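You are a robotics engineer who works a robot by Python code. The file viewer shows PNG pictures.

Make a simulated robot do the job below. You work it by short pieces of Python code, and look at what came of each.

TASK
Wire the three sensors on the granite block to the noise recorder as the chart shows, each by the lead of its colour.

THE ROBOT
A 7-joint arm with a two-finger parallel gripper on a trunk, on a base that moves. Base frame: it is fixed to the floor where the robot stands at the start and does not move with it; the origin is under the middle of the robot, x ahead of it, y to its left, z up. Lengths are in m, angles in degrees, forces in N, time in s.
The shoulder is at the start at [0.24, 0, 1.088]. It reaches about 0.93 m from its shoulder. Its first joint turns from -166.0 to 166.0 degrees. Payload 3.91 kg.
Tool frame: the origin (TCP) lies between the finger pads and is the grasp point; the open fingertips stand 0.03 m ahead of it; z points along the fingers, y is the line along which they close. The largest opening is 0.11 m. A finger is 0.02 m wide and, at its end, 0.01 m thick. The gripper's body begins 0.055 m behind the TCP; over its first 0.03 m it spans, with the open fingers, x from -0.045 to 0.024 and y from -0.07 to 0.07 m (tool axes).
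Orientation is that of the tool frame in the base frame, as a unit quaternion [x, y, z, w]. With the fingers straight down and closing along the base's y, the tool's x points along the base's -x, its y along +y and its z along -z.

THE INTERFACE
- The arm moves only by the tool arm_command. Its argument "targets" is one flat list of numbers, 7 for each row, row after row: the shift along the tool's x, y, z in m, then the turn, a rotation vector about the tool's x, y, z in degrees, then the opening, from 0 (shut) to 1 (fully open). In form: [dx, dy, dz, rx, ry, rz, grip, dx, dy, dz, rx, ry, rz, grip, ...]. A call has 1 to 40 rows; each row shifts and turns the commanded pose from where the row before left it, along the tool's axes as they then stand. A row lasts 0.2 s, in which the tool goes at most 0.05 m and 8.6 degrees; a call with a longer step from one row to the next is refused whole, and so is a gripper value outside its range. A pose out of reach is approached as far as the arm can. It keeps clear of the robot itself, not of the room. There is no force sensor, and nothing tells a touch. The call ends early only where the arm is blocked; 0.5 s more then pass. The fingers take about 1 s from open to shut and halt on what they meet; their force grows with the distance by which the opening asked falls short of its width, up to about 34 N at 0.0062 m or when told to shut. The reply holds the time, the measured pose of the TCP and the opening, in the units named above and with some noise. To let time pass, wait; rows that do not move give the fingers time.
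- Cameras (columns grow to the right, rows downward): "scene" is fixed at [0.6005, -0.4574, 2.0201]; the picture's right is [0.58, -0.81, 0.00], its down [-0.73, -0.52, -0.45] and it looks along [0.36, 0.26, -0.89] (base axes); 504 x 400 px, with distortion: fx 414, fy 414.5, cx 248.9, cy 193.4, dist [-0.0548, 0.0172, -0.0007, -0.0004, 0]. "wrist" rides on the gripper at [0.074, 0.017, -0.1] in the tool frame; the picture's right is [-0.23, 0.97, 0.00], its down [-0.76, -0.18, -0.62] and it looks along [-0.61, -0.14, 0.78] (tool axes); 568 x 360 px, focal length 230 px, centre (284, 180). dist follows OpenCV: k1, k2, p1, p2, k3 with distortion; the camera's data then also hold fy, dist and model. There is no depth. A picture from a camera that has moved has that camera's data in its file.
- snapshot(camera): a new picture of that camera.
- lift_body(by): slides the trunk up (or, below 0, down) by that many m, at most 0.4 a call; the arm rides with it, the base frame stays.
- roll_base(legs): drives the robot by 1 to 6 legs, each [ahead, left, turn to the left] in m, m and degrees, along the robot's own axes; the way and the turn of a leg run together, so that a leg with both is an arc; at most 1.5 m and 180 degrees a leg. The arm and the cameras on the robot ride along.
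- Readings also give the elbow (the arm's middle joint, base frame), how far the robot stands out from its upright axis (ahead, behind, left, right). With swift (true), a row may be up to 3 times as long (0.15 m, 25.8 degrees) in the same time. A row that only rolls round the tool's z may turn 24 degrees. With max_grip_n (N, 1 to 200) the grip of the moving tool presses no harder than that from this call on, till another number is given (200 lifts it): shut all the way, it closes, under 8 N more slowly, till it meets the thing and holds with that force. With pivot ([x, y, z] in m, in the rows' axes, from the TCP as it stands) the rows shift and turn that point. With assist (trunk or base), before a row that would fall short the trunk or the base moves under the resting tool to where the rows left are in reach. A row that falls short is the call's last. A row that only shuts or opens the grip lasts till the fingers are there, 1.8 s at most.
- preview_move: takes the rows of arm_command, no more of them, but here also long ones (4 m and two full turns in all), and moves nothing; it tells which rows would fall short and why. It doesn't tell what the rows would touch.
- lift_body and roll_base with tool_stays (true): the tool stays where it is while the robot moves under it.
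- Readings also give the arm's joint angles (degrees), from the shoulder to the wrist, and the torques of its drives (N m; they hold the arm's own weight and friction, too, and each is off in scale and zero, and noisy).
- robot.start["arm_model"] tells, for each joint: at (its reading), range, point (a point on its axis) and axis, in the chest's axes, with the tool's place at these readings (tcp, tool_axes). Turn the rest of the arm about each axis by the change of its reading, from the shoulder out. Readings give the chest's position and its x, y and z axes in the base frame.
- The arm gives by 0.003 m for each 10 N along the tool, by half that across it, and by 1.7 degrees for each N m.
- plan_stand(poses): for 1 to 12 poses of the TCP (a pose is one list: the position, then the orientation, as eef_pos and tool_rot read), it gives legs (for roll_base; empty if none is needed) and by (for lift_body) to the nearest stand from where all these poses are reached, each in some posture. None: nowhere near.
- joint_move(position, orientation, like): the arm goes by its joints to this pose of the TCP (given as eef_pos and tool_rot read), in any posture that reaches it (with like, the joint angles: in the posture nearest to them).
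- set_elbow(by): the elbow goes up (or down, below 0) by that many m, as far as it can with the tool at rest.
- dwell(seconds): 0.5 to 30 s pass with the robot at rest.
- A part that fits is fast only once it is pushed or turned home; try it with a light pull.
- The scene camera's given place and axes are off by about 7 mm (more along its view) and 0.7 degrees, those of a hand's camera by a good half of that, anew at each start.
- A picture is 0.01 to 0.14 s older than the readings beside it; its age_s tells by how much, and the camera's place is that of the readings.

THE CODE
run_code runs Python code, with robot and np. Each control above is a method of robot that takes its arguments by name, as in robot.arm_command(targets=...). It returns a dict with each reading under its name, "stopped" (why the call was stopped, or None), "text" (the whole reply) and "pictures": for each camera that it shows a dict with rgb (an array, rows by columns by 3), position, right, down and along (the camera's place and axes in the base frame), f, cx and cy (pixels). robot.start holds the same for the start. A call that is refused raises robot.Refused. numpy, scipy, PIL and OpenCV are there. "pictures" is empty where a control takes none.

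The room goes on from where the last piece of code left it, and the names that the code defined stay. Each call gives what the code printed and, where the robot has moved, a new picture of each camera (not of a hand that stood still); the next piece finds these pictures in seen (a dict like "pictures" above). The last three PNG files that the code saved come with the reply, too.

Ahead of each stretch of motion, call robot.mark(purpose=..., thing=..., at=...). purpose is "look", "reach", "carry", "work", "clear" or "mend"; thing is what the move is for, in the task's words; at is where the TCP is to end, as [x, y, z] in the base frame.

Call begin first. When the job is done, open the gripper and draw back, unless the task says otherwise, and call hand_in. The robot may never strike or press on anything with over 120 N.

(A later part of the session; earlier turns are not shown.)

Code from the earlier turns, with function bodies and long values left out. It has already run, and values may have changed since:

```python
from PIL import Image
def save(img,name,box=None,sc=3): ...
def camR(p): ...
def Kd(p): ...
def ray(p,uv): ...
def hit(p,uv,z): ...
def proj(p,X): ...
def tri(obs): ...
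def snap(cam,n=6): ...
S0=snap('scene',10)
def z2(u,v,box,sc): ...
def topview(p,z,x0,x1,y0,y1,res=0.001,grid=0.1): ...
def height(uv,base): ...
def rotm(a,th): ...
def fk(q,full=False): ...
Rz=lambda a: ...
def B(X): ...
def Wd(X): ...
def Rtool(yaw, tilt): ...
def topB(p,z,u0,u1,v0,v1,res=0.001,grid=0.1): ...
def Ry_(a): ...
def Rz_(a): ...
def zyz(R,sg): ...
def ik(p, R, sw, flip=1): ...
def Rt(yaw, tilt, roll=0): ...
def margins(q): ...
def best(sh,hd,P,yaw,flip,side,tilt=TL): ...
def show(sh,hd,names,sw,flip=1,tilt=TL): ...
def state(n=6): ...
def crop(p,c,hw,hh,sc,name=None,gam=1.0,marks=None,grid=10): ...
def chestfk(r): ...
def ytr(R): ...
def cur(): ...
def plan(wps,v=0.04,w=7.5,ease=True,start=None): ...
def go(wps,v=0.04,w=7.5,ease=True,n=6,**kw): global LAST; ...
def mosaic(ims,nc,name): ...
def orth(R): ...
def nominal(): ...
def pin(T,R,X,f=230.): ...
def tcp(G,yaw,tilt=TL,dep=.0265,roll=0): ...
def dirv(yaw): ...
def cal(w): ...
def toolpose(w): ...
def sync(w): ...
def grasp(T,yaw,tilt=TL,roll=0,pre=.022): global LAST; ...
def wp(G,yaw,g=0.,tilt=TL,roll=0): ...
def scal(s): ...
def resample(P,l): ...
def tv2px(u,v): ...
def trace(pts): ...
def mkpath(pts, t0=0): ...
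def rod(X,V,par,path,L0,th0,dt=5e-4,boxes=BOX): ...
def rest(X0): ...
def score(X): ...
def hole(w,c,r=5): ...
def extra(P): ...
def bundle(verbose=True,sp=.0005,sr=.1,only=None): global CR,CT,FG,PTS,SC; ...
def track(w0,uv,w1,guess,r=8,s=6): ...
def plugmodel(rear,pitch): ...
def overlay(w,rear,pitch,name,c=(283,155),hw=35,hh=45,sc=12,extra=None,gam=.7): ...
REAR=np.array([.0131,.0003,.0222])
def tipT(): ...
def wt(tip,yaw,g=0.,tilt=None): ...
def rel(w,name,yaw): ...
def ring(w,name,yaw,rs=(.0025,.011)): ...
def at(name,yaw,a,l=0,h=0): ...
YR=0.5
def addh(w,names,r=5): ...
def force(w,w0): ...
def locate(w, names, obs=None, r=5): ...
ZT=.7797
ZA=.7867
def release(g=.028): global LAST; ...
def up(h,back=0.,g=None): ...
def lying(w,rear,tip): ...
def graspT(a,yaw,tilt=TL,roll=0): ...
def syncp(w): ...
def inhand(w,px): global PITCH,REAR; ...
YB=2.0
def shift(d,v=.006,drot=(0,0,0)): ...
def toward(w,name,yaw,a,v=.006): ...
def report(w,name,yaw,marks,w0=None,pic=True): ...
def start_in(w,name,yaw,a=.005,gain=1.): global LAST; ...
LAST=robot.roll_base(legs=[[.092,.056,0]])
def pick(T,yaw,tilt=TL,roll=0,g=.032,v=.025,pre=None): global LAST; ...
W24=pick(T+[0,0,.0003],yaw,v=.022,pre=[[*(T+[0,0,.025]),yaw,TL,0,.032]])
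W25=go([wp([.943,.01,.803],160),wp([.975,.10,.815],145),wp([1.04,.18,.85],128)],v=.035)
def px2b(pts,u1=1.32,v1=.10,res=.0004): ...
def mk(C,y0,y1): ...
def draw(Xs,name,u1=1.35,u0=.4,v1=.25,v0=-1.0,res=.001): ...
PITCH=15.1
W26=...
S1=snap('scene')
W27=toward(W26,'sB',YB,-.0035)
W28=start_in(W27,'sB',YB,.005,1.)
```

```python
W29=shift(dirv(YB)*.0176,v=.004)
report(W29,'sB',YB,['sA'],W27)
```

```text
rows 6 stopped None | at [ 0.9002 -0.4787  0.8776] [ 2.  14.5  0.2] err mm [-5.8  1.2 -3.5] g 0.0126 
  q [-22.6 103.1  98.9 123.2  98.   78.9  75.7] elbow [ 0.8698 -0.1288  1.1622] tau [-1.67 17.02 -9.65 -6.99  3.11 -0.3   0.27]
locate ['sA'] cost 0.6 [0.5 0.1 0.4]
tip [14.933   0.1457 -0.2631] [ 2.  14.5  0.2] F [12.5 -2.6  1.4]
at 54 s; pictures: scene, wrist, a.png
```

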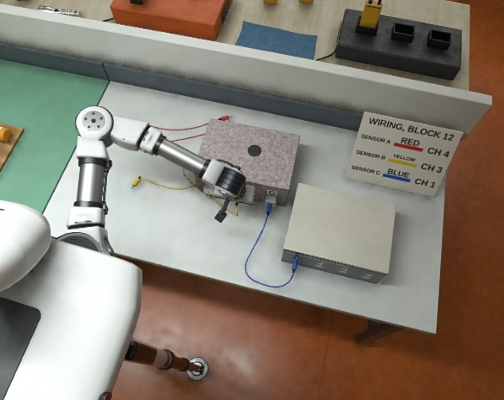

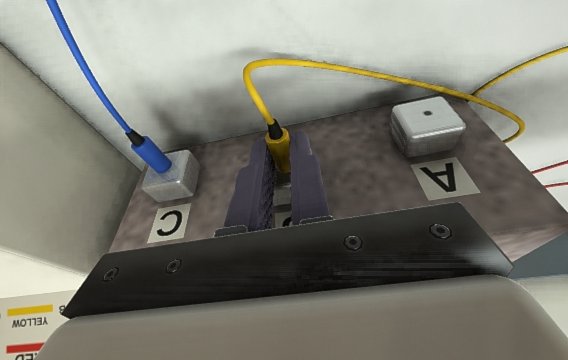

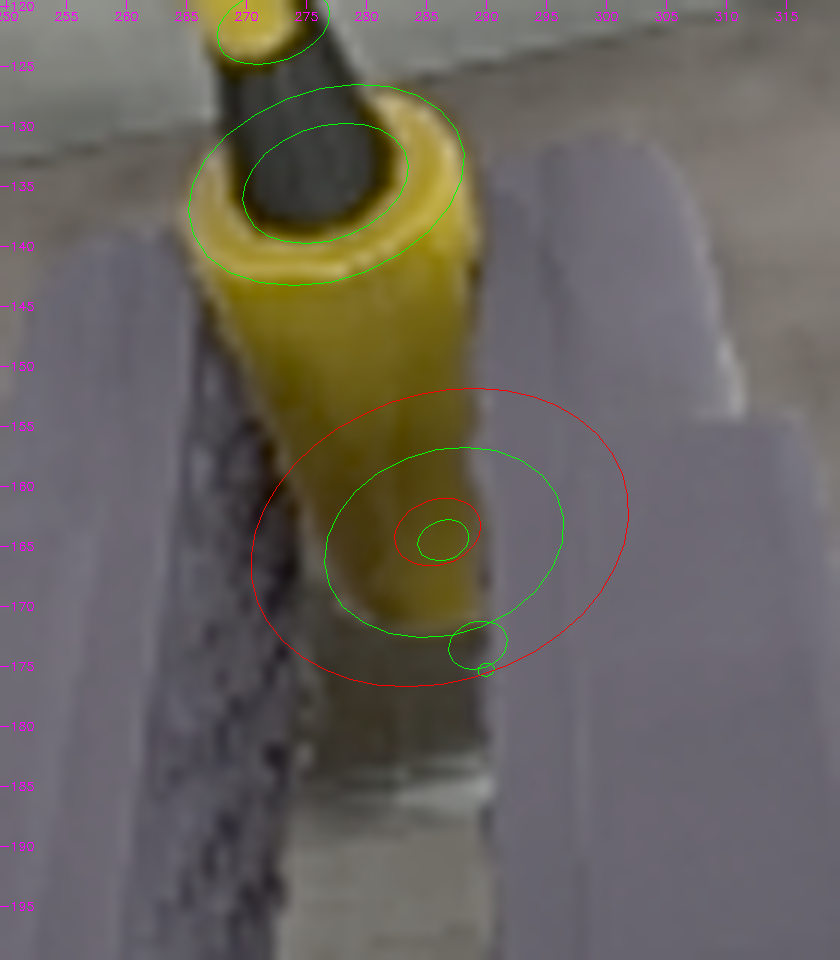

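```python
W30=shift(-dirv(YB)*.0072,v=.004)
report(W30,'sB',YB,['sA'],W27,pic=False)
S1=snap('scene',10);Image.fromarray(topB(scal(S1),ZA,0.84,1.02,-0.36,-0.06,0.00025,.02)).save('a.png')
```

```text
rows 3 stopped None | at [ 0.8998 -0.4786  0.8772] [ 2.1 15.4 -0.1] err mm [ 1.   1.5 -3.9] g 0.0126 
  q [-22.6 103.3  99.  123.9  99.1  78.8  74.7] elbow [ 0.8692 -0.131   1.1627] tau [ 0.78 14.41 -7.51 -0.94 -0.11 -0.51  0.09]
locate ['sA'] cost 0.1 [ 0.1 -0.2 -0.1]
tip [14.7195  0.0932  0.2218] [ 2.1 15.4 -0.1] F [-1.9  0.7  0.4]
at 55 s; pictures: scene, wrist, a.png
```

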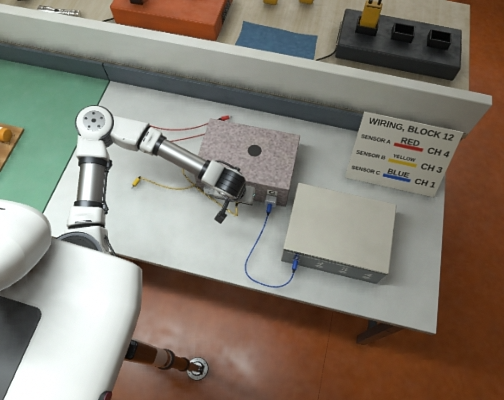

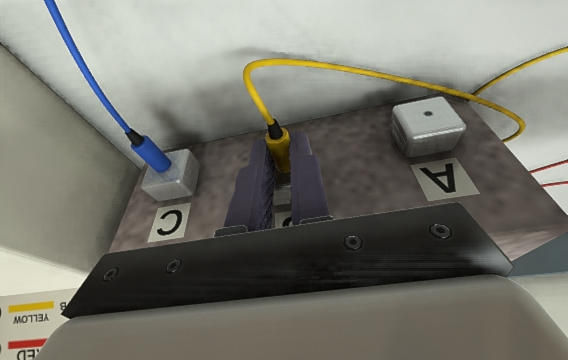

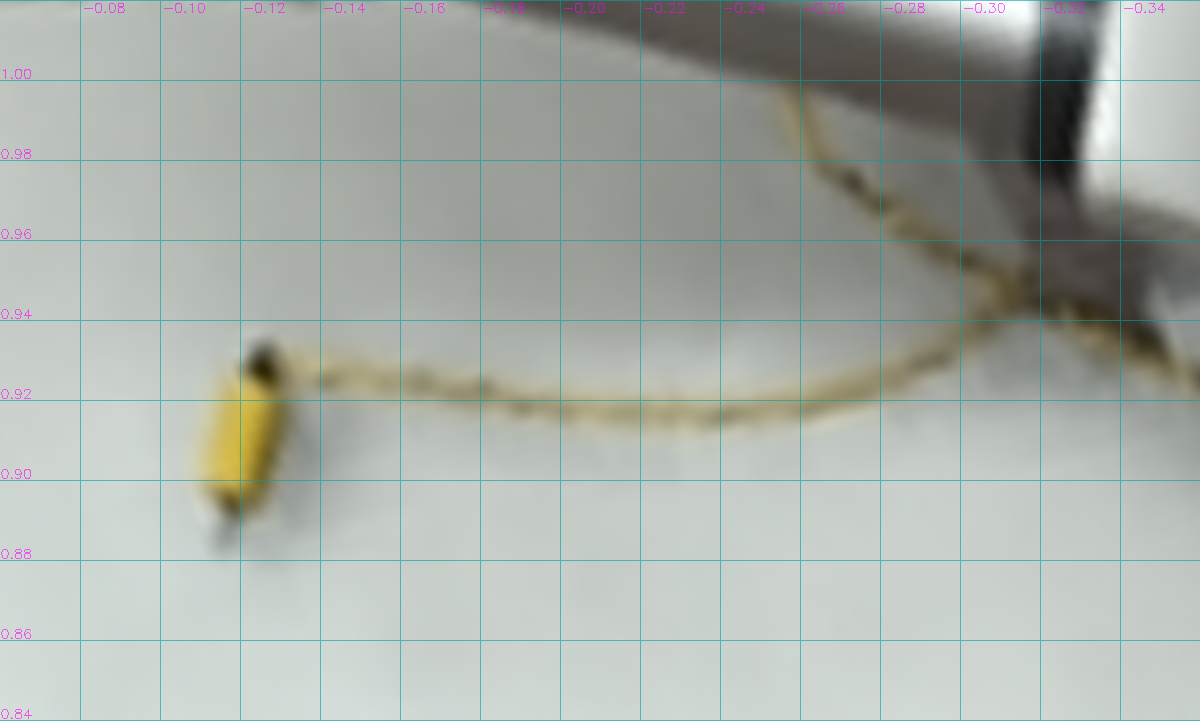

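```python
robot.mark(purpose='clear',thing='yellow lead',at=list(map(float,Wd(up(.03)[:3]))))
release()
syncp(W30)
G=np.array([.910,-.121,ZA]);yaw=166.
robot.mark(purpose='reach',thing='yellow lead',at=list(map(float,Wd(tcp(G,yaw)))))
W31=go([up(.03,.003),wp([.885,-.36,.895],45,.034),wp([.895,-.19,.865],125,.036),wp(G+[0,0,.03],yaw,.036)],v=.04)
crop(W31,(285,120),60,60,8,'a.png',gam=.9)
S1=snap('scene');Image.fromarray(topB(scal(S1),ZT+.003,0.6,1.32,-0.8,0.2,0.0008,.05)).save('b.png')
```

```text
opened 0.0276
rows 28 stopped None | at [ 0.9158 -0.1231  0.843 ] [166.3  15.5  -0.1] err mm [-1.2 -0.3  0.8] g 0.0356 
  q [-66.4 105.1 107.3 114.4  74.8  81.9 -28.7] elbow [0.7031 0.0747 1.1674] tau [ 0.11 15.95 -7.82 -1.39 -0.16  0.    0.07]
a.png origin 225 60 scale 8
at 62 s; pictures: scene, wrist, a.png, b.png
```

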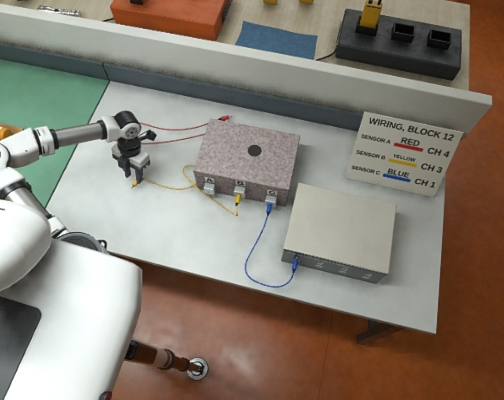

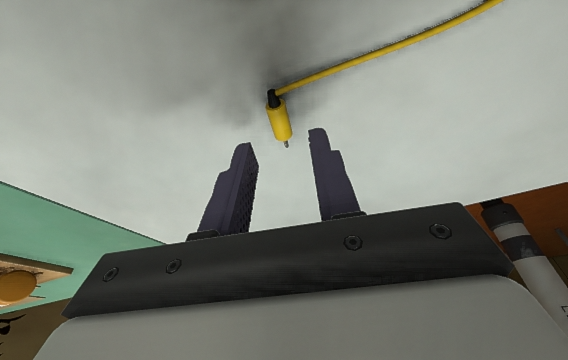

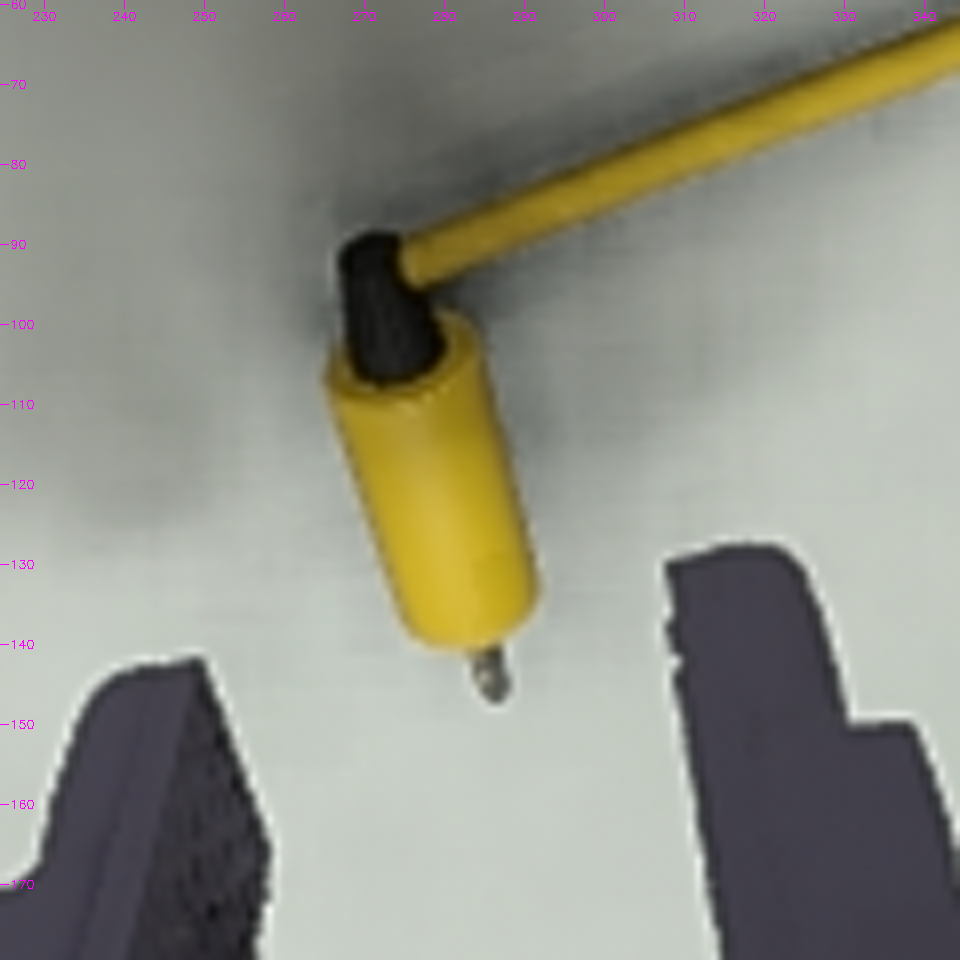

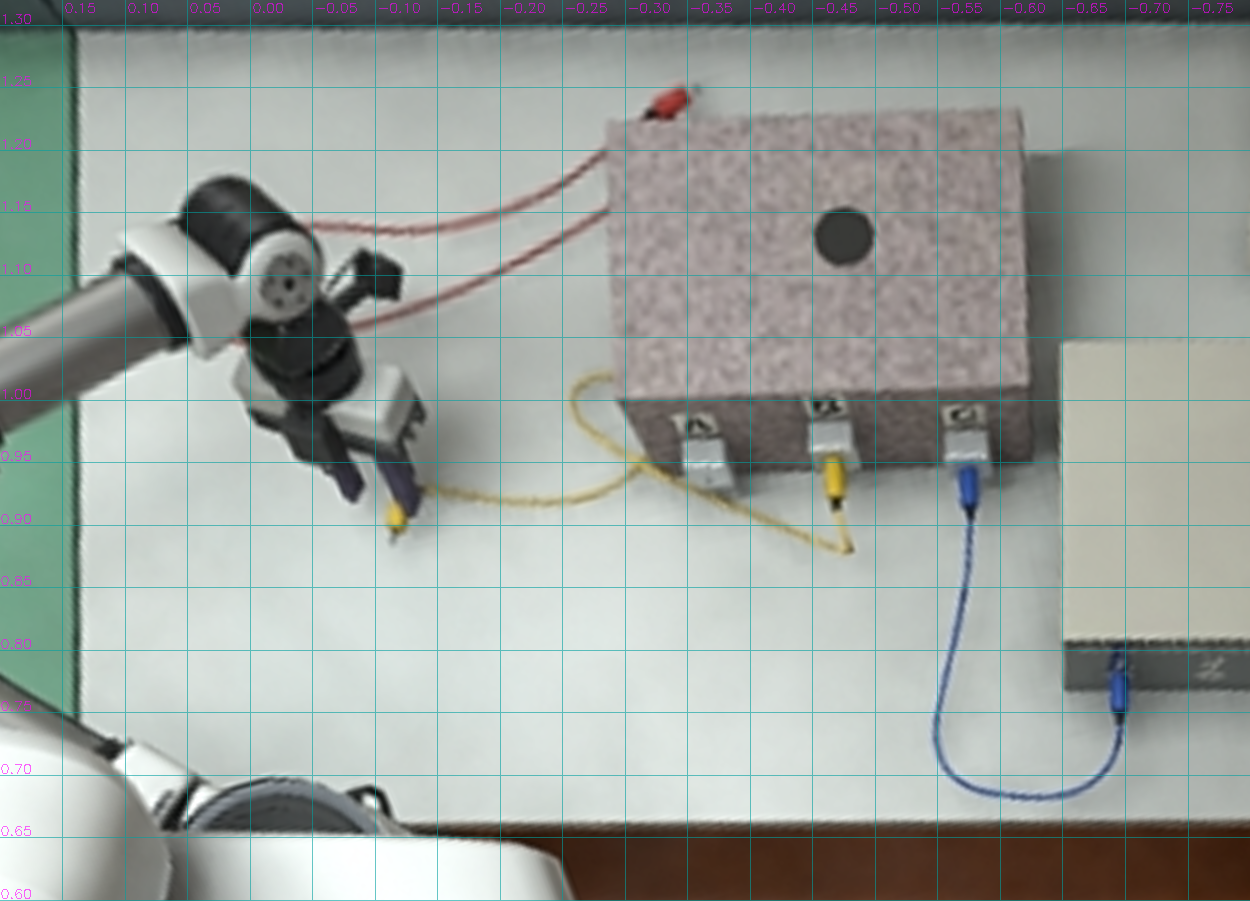

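```python
a,yaw=lying(W31,(274.7,103.7),(286.4,147.3));T=graspT(a,yaw);print(T)
syncp(W31)
W32=pick(T,yaw,v=.014)
overlay(W32,REAR,PITCH,'a.png',c=(283,150),hh=40)
mosaic([crop(w,(287,172),10,10,20,grid=5,gam=.8) for w in(W24,W32)]+[crop(w,(275,131),13,13,15,grid=5,gam=.6) for w in(W24,W32)],2,'b.png')
```

```text
rear [ 0.9225 -0.1248  0.7867] len 0.0419 yaw 165.0
[ 0.9163 -0.1231  0.8118]
None g 0.0126 at [ 0.9176 -0.1239  0.8124] [165.1  15.5  -0.2] cmd [ 0.9163 -0.1231  0.8118] tau [-0.43 16.25 -7.43 -0.93 -0.27  0.04  0.16]
at 63 s; pictures: scene, wrist, a.png, b.png
```

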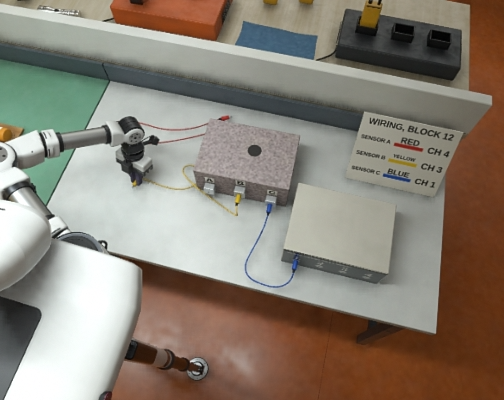

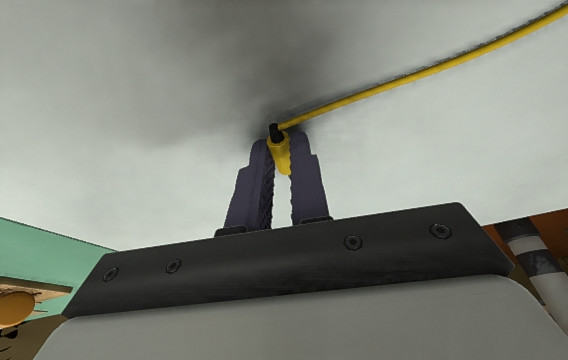

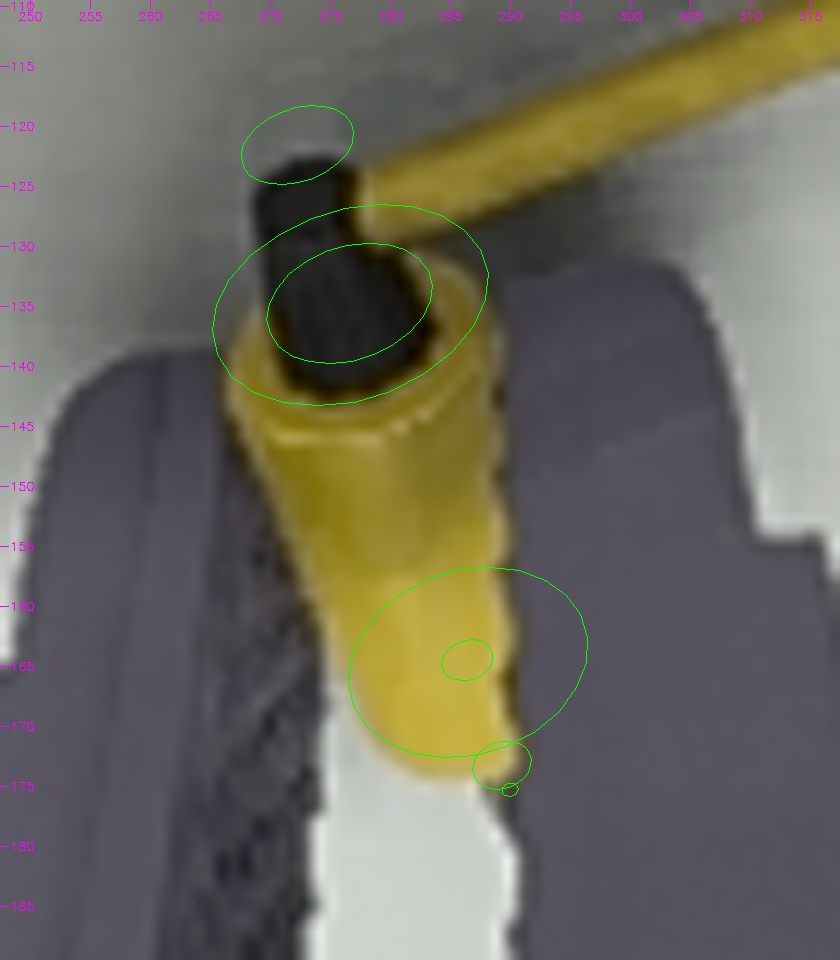

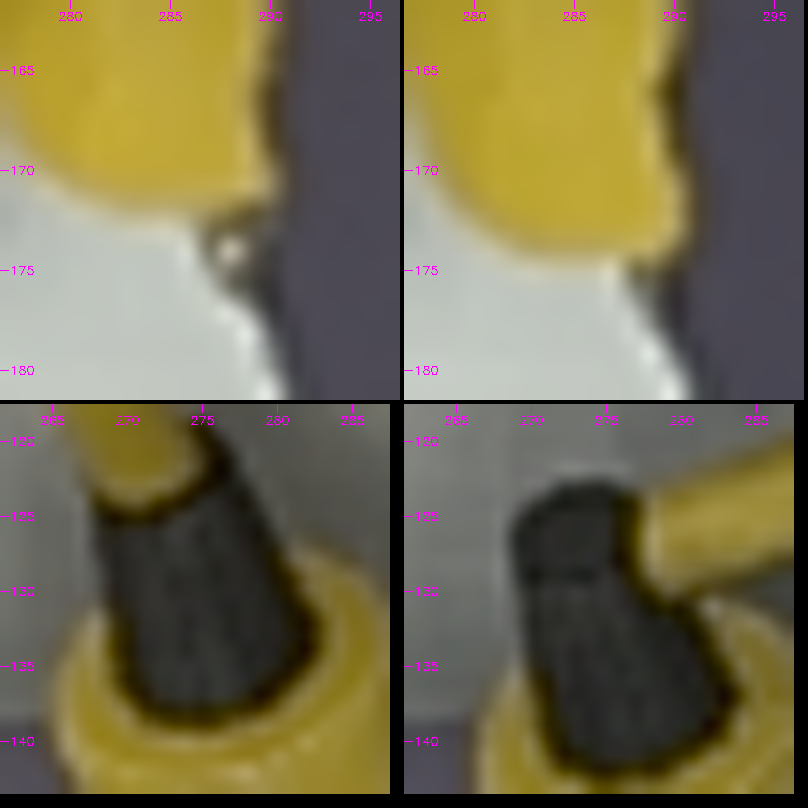

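```python
inhand(W32,(277.6,138.6));print(pin(CT,CR,tipT()))
syncp(W32)
robot.mark(purpose='carry',thing='yellow lead',at=list(map(float,Wd(wt(at('ch3',YR,.014),YR)[:3]))))
W33=go([wp([.903,-.135,.825],158),wp([.84,-.31,.875],105),wp([.765,-.53,.885],48),wp([.705,-.70,.875],14),wt(at('ch3',YR,-.024,.035,.012),3),wt(at('ch3',YR,-.016,.006,.001),YR)],v=.04)
locate(W33,['ch2','ch4']);print(rel(W33,'ch3',YR))
overlay(W33,REAR,PITCH,'a.png',c=(280,170),extra=ring(W33,'ch3',YR))
S1=snap('scene');Image.fromarray(topB(scal(S1),ZT+.003,0.5,1.1,-1.05,-0.2,0.0007,.05)).save('b.png')
```

```text
REAR [0.0112 0.0002 0.0236] PITCH 15.510679999456551
[291.0031 178.7797]
rows 25 stopped None | at [ 0.7155 -0.8247  0.8469] [ 0.6 16.1  0. ] err mm [ 0.5  3.7 -4.8] g 0.0126 
  q [ 40.9  96.5 104.6  76.3  94.3  84.9  61.8] elbow [ 0.7799 -0.4916  1.1171] tau [-0.05 21.31 -7.95 -1.86  0.13 -0.14  0.14]
locate ['ch2', 'ch4'] cost 0.2 [ 0.1  0.3 -0.2]
[-15.1135   9.0081  -2.9606]
at 69 s; pictures: scene, wrist, a.png, b.png
```

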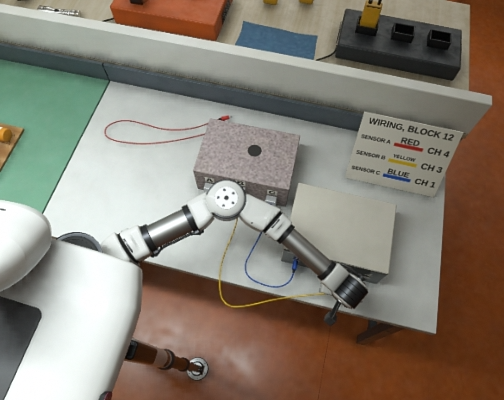

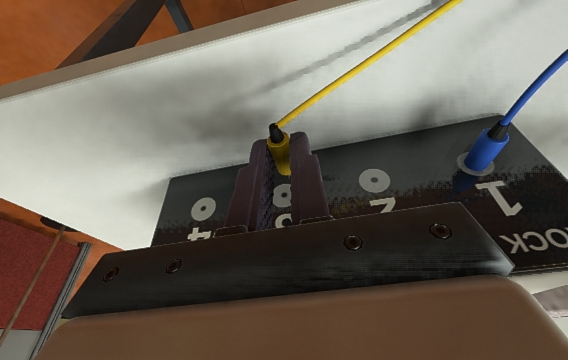

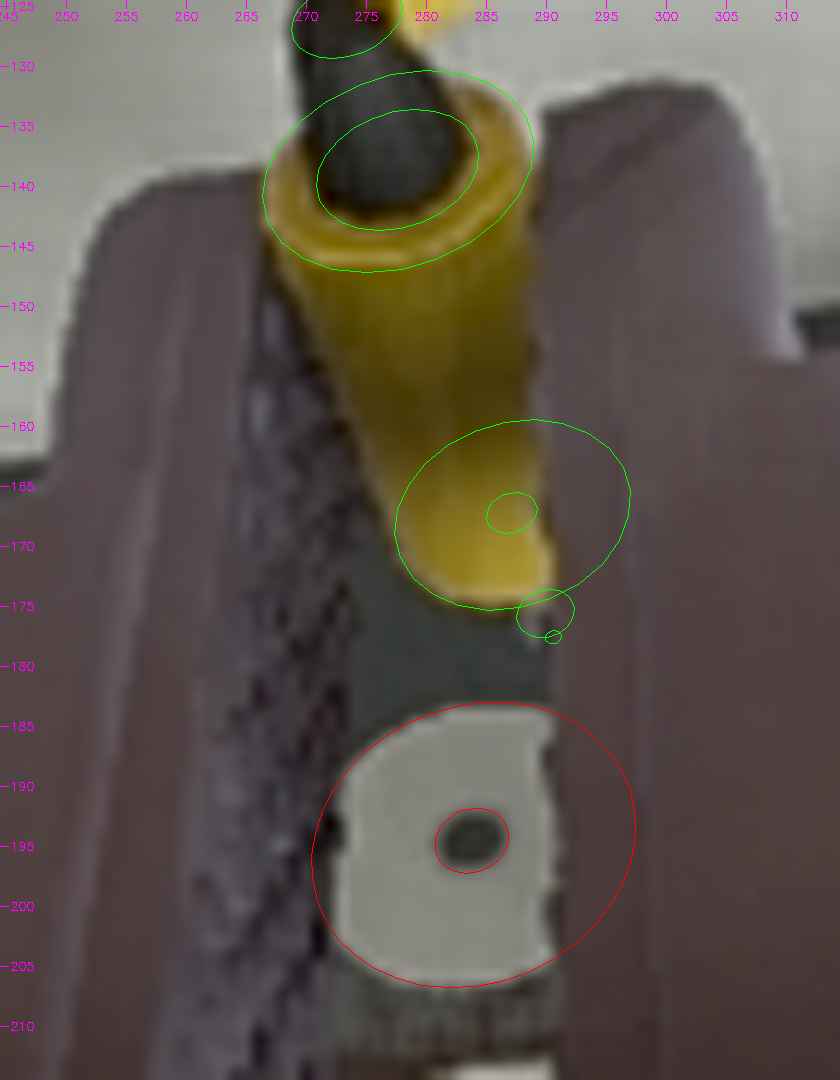

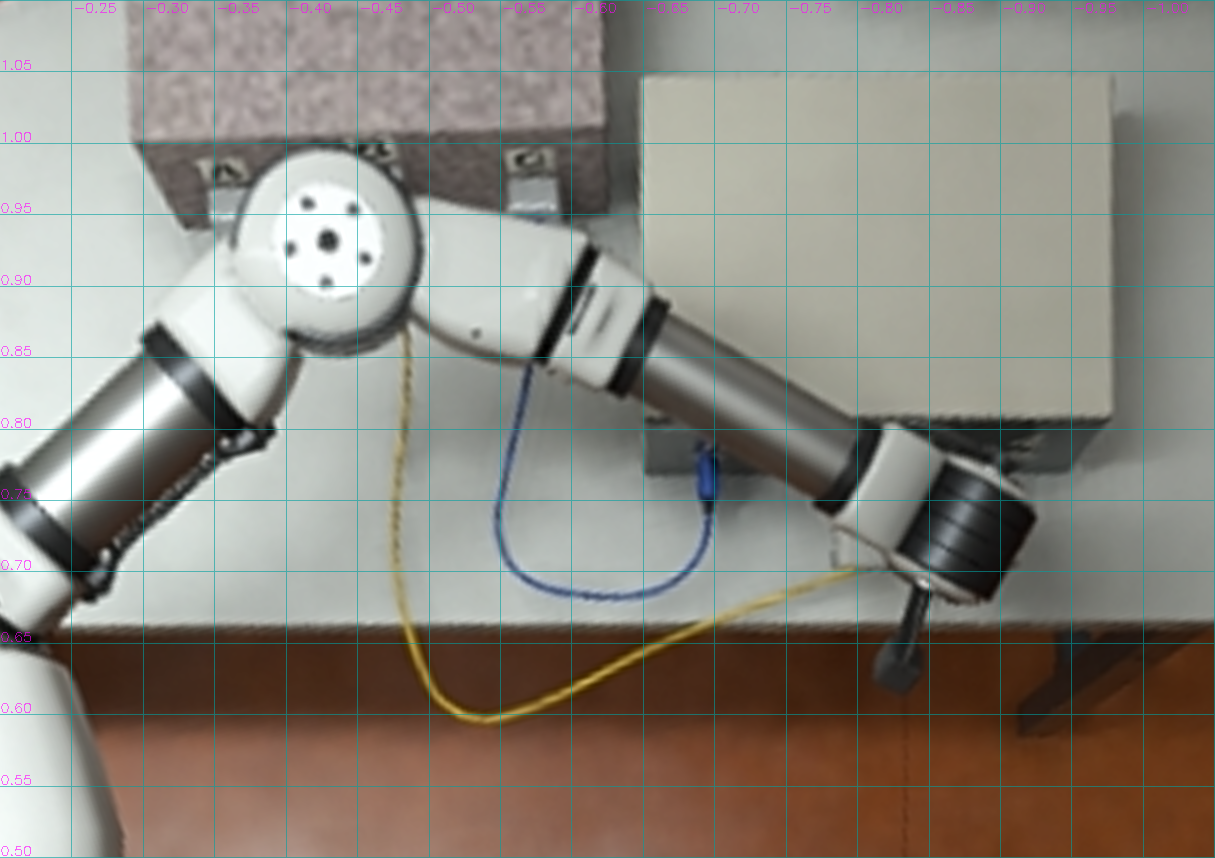

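```python
locate(W33,['ch2','ch4'],obs=[('ch3',hole(W33,(283.8,194.5),4))]);print(rel(W33,'ch3',YR))
sync(W33)
W34=go([wt(at('ch3',YR,-.0035,0,0),YR)],v=.006)
report(W34,'ch3',YR,['ch2','ch4'])
```

```text
locate ['ch3', 'ch2', 'ch4'] cost 0.2 [ 0.1  0.3 -0.2]
[-15.1142   9.0044  -2.9582]
rows 4 stopped None | at [ 0.7276 -0.836   0.8532] [ 0.7 15.5  0. ] err mm [ 0.1 -1.8  2.5] g 0.0126 
  q [ 41.4  96.4 104.2  72.7  93.7  84.8  64.7] elbow [ 0.7774 -0.4958  1.1166] tau [ 0.27 21.26 -7.18 -2.13  0.25 -0.18  0.08]
locate ['ch2', 'ch4'] cost 1.0 [-0.1  0.5 -0.6]
tip [-3.3475 -0.6713  1.6258] [ 0.7 15.4 -0. ] F None
at 70 s; pictures: scene, wrist, a.png
```

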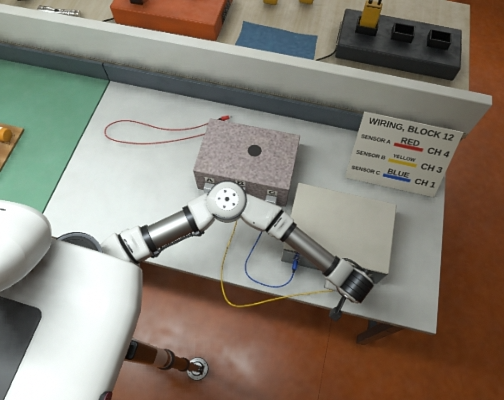

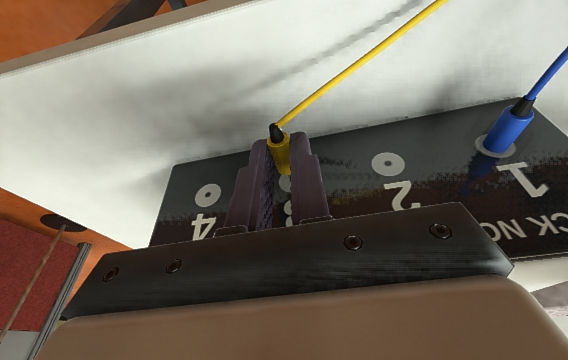

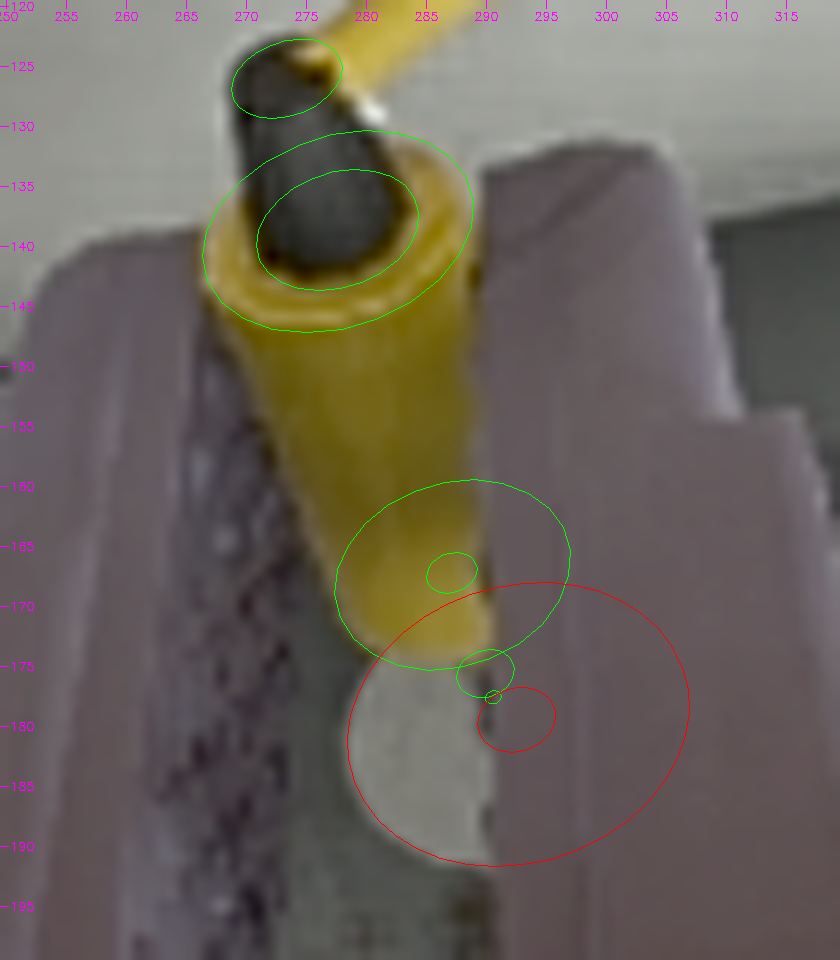

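```python
robot.mark(purpose='work',thing='yellow lead into CH 3',at=list(map(float,Wd(wt(at('ch3',YR,.014),YR)[:3]))))
W35=start_in(W34,'ch3',YR,.005,1.)
report(W35,'ch3',YR,['ch2','ch4'],W34)
```

```text
None
locate ['ch2', 'ch4'] cost 2.8 [ 0.3  1.2 -0.5]
tip [ 4.4443 -0.3169 -0.172 ] [ 0.8 15.3  0. ] F [ 1.9 -1.6  0.4]
at 71 s; pictures: scene, wrist, a.png
```

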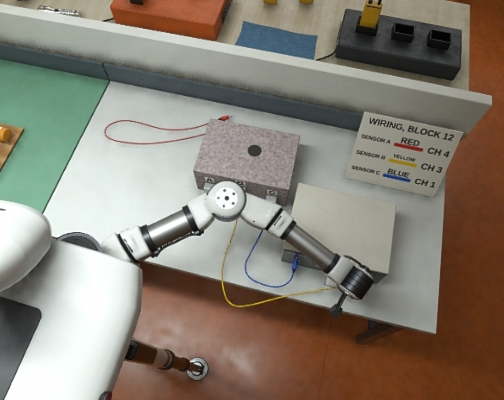

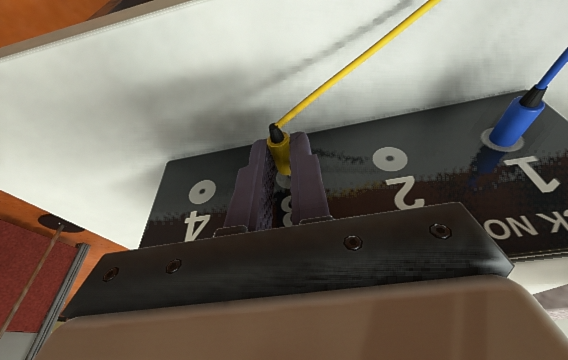

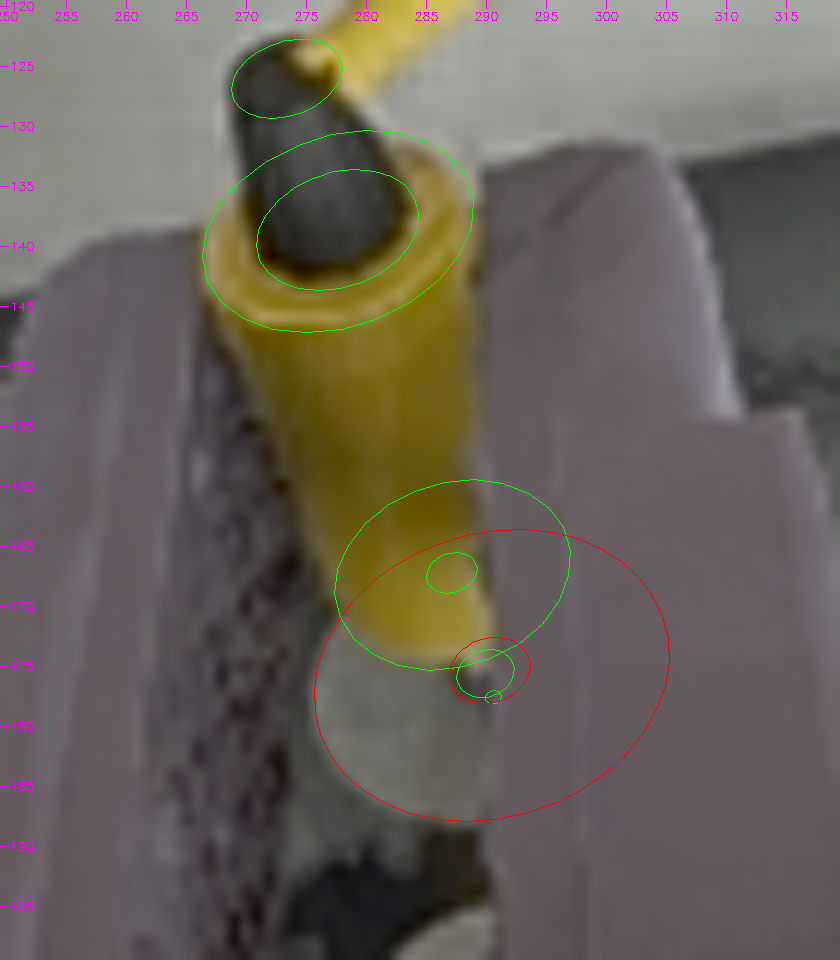

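```python
W36=shift(dirv(YR)*.0163+dirv(YR+90)*.0003,v=.004)
report(W36,'ch3',YR,['ch2','ch4'],W34)
```

```text
rows 6 stopped None | at [ 0.747  -0.8348  0.8507] [ 0.7 14.7  0.3] err mm [-5.2 -1.8  1.6] g 0.0126 
  q [ 40.4  95.9 104.1  70.7  93.2  84.4  67.7] elbow [ 0.7816 -0.4914  1.1117] tau [-6.33 26.15 -6.41 -6.5   3.19 -0.11  0.25]
locate ['ch2', 'ch4'] cost 1.0 [-0.2  0.8  0.2]
tip [15.1166 -0.2659 -0.3949] [ 0.7 14.7  0.3] F [11.5 -2.9  3.8]
at 72 s; pictures: scene, wrist, a.png
```

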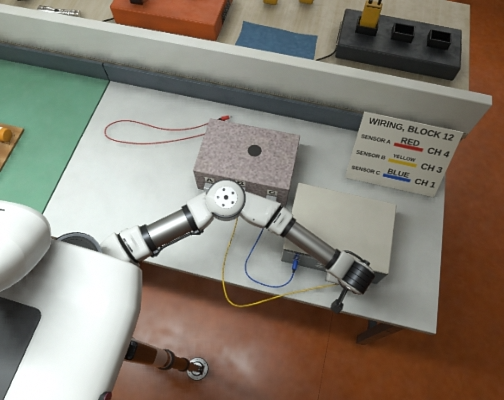

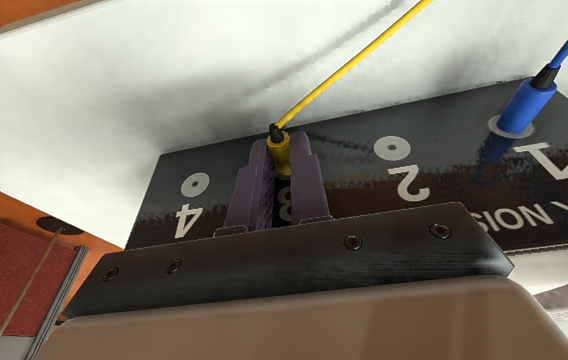

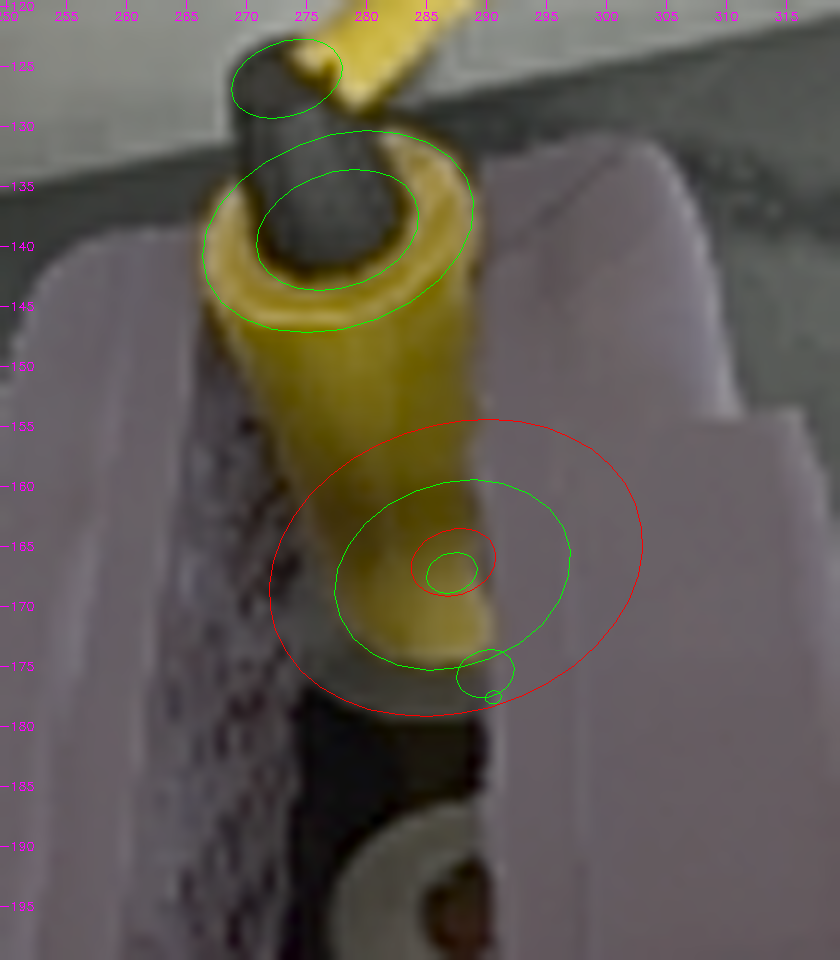

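```python
W37=shift(-dirv(YR)*.0072,v=.004)
report(W37,'ch3',YR,['ch2','ch4'],W34,pic=False)
crop(W37,(520,105),45,45,10,'a.png',gam=.7)
def hitu(p,uv,u):
    o=B(p['position']);v=B(ray(p,uv));return o+v*(u-o[0])/v[0]
for n,uv in dict(upst_top=(700,262),upst_top2=(320,192),part_front=(700,150),part_end=(1474,322)).items():
    print(n,[hitu(SC,z2(*uv,(0,0),3),u) for u in(1.298,1.33,1.37)])
save(S0['rgb'],'b.png',(380,70,504,200),8)
def chest(): 
    r=LAST;return np.array(r['chest position']),np.array(r['chest axes']).T
def qfor(x,sw,flip):
    c,C=chest();return ik(C.T@(Wd(x[:3])-c)-[.1,0,0],C.T@Rt(*x[3:6]),sw,flip)
def jpath(qa,qb,n=11):
    c,C=chest();P=np.array([B(c+C@fk(qa+(qb-qa)*s)[0]) for s in np.linspace(0,1,n)]);d=P[-1]-P[0];t=np.clip((P-P[0])@d/(d@d),0,1);return P,np.linalg.norm(P-P[0]-np.outer(t,d),axis=1).max()
for A_,B_ in[(wp([.76,-.77,.99],0),wp([1.08,-.2,.99],-45)),(wp([.76,-.77,.99],0,tilt=30),wp([1.08,-.2,.99],-45,tilt=35)),(wp([.74,-.80,.96],0),wp([1.05,-.15,.98],-45,tilt=30))]:
    qa=qfor(A_,80,1);qb=qfor(B_,80,-1);P,dev=jpath(qa,qb);print(np.round(qa),np.round(qb),dev);print(P.round(2).tolist())
```

```text
rows 3 stopped None | at [ 0.7467 -0.8347  0.8503] [ 0.8 15.3  0.2] err mm [ 1.7 -1.7  1.2] g 0.0126 
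  q [ 40.5  96.1 104.3  71.2  93.7  84.3  67. ] elbow [ 0.783  -0.4919  1.1145] tau [-0.21 22.53 -7.45 -3.37  0.86 -0.4   0.14]
locate ['ch2', 'ch4'] cost 0.5 [-0.3  0.4 -0.3]
tip [15.1267 -0.2296 -0.2943] [ 0.8 15.3  0.1] F [ 2.  -2.6  0.8]
a.png origin 475 60 scale 10
upst_top [array([ 1.298 , -0.3555,  0.8868]), array([ 1.33  , -0.3453,  0.8469]), array([ 1.37  , -0.3325,  0.797 ])]
upst_top2 [array([1.298 , 0.1248, 0.8745]), array([1.33  , 0.1519, 0.8342]), array([1.37  , 0.1859, 0.7837])]
part_front [array([ 1.298 , -0.3614,  1.0633]), array([ 1.33  , -0.3514,  1.0297]), array([ 1.37  , -0.3389,  0.9876])]
part_end [array([ 1.298 , -1.1542,  1.0449]), array([ 1.33  , -1.1721,  1.0106]), array([ 1.37  , -1.1945,  0.9677])]
[ 29. 106.  88.  85.  89.  99.  67.] [ -60.  107.   86.   98. -109.  -76.    6.] 0.31424126596645596
[[0.75, -0.77, 1.02], [0.74, -0.77, 1.01], [0.74, -0.78, 1.05], [0.78, -0.78, 1.11], [0.87, -0.77, 1.18], [0.99, -0.72, 1.22], [1.11, -0.63, 1.22], [1.19, -0.51, 1.18], [1.21, -0.38, 1.11], [1.16, -0.27, 1.05], [1.07, -0.19, 1.02]]
[ 32. 105.  89.  90. 101. 106.  62.] [ -71.  105.   86.  108. -111.  -54.    9.] 0.25945693394446406
[[0.75, -0.77, 1.01], [0.74, -0.75, 0.99], [0.74, -0.73, 1.0], [0.75, -0.73, 1.05], [0.81, -0.73, 1.11], [0.91, -0.7, 1.17], [1.03, -0.62, 1.19], [1.13, -0.51, 1.17], [1.17, -0.39, 1.12], [1.14, -0.27, 1.06], [1.07, -0.19, 1.01]]
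[ 35. 104.  91.  80.  91.  98.  66.] [ -77.  105.   86.  109. -112.  -60.   14.] 0.30611667410378096
[[0.73, -0.8, 0.99], [0.74, -0.78, 0.98], [0.75, -0.77, 1.01], [0.8, -0.77, 1.07], [0.88, -0.74, 1.14], [0.99, -0.68, 1.18], [1.1, -0.58, 1.19], [1.17, -0.45, 1.15], [1.18, -0.32, 1.1], [1.13, -0.21, 1.04], [1.04, -0.14, 1.0]]
at 73 s; pictures: scene, wrist, a.png, b.png
```

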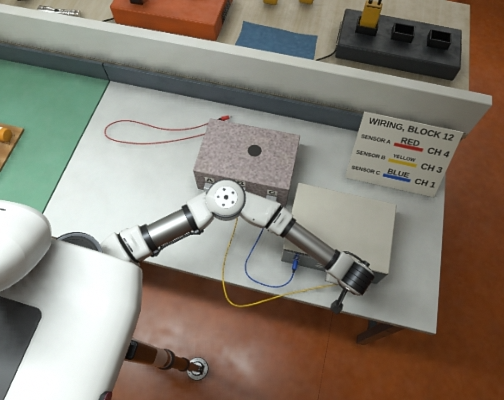

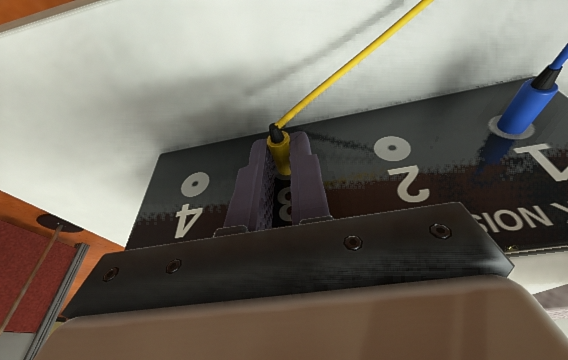

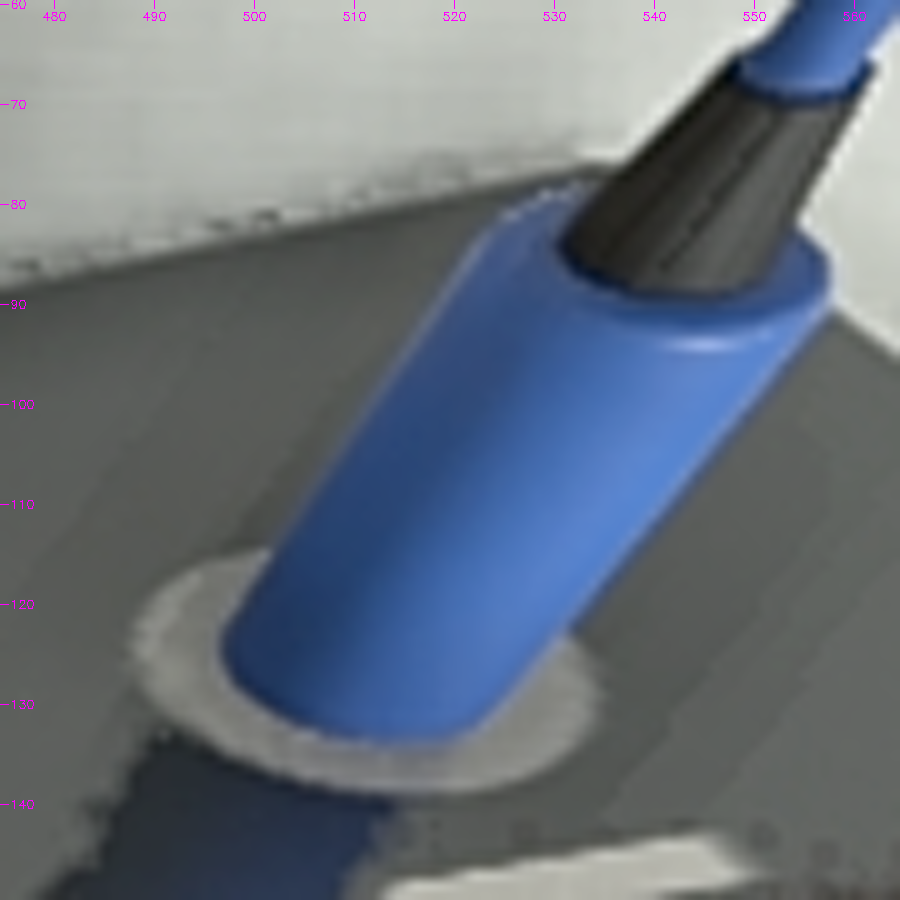

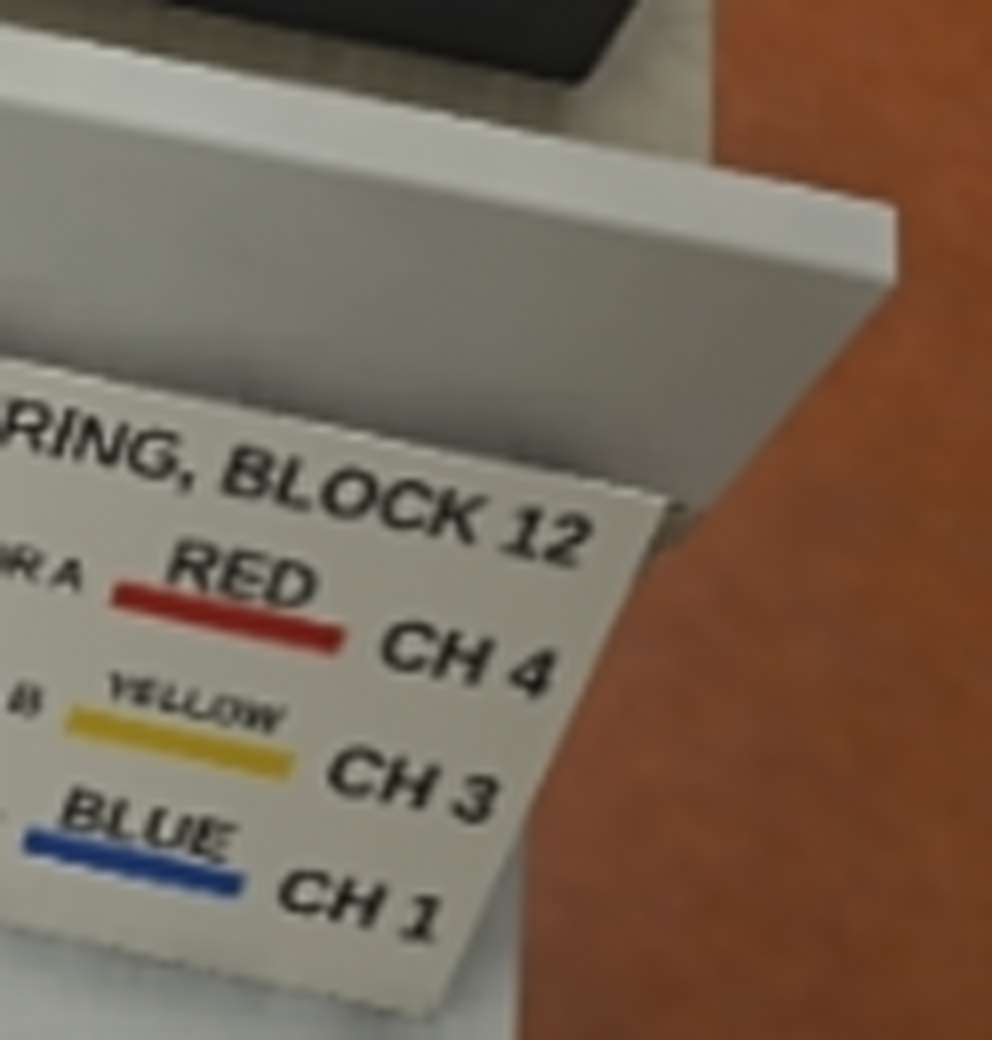

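```python
res=[];c0=np.array([.73,-.835,.89]);cE=np.array([1.17,-.27,.90])
rng=np.random.default_rng(1)
for i in range(6000):
    A_=wp([rng.uniform(.74,1.0),rng.uniform(-.8,-.45),rng.uniform(.96,1.08)],rng.uniform(-60,0),tilt=rng.uniform(16,65))
    B_=wp([rng.uniform(1.05,1.18),rng.uniform(-.32,-.15),rng.uniform(.95,1.04)],rng.uniform(-55,-35),tilt=rng.uniform(16,50))
    qa=qfor(A_,76,1);qb=qfor(B_,76,-1)
    if qa is None or qb is None or margins(qa)<8 or margins(qb)<8: continue
    P,dev=jpath(qa,qb,9)
    if dev>.185 or P[:,2].min()<min(P[0,2],P[-1,2])-.03 or P[:,0].max()>1.22: continue
    L=np.linalg.norm(np.diff(np.vstack([c0,P,cE]),axis=0),axis=1).sum();res.append((L,dev,A_,B_,qa,qb))
res.sort(key=lambda t:t[0])
for r in res[:8]: print(round(r[0],3),round(r[1],3),np.round(r[2],2),np.round(r[3],2),np.round(r[4]),np.round(r[5]))
```

```text
0.982 0.121 [  0.93  -0.5    0.97 -58.62  63.68   0.     0.  ] [  1.13  -0.23   0.98 -40.96  40.09   0.     0.  ] [-48. 102.  99. 139. 151.  31. 106.] [ -61.  105.   94.  101. -105.  -43.    2.]
0.984 0.116 [  0.98  -0.51   0.99 -56.44  63.94   0.     0.  ] [  1.15  -0.22   0.98 -36.32  43.52   0.     0.  ] [-44. 103.  96. 131. 144.  30. 111.] [ -61.  104.   96.  100. -101.  -39.   -2.]
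0.993 0.135 [  0.95  -0.69   1.01 -57.47  47.11   0.     0.  ] [  1.13  -0.27   0.98 -50.27  47.34   0.     0.  ] [-11. 106.  92. 109. 113.  50. 125.] [ -59.  103.   96.  102. -114.  -35.   16.]
1.004 0.137 [  0.93  -0.58   0.98 -53.87  60.53   0.     0.  ] [  1.12  -0.28   0.97 -37.53  34.65   0.     0.  ] [-30. 102.  97. 131. 146.  46. 101.] [-56. 105.  93. 105. -96. -49. -14.]
1.013 0.126 [  0.93  -0.45   1.05 -57.19  53.98   0.     0.  ] [  1.11  -0.28   0.99 -44.39  45.05   0.     0.  ] [-57. 108.  81. 136. 103.  35. 139.] [ -60.  105.   93.  108. -101.  -37.   -3.]
1.019 0.164 [  0.88  -0.71   1.01 -55.39  22.1    0.     0.  ] [  1.13  -0.29   1.   -38.38  47.02   0.     0.  ] [  3. 109.  89.  98.  87.  73. 132.] [-59. 105.  93. 108. -91. -37. -17.]
1.021 0.152 [  0.88  -0.75   1.04 -25.6   16.98   0.     0.  ] [  1.12  -0.3    0.98 -35.09  47.49   0.     0.  ] [ 17. 110.  91.  80.  86.  87. 108.] [-58. 104.  94. 111. -82. -37. -28.]
1.022 0.144 [  0.77  -0.79   1.01 -53.2   33.58   0.     0.  ] [  1.06  -0.26   0.99 -35.49  49.23   0.     0.  ] [ 17. 108.  90. 103. 104.  74. 108.] [-71. 105.  92. 123. -80. -34. -28.]
at 73 s; pictures: none, as the robot has not moved
```

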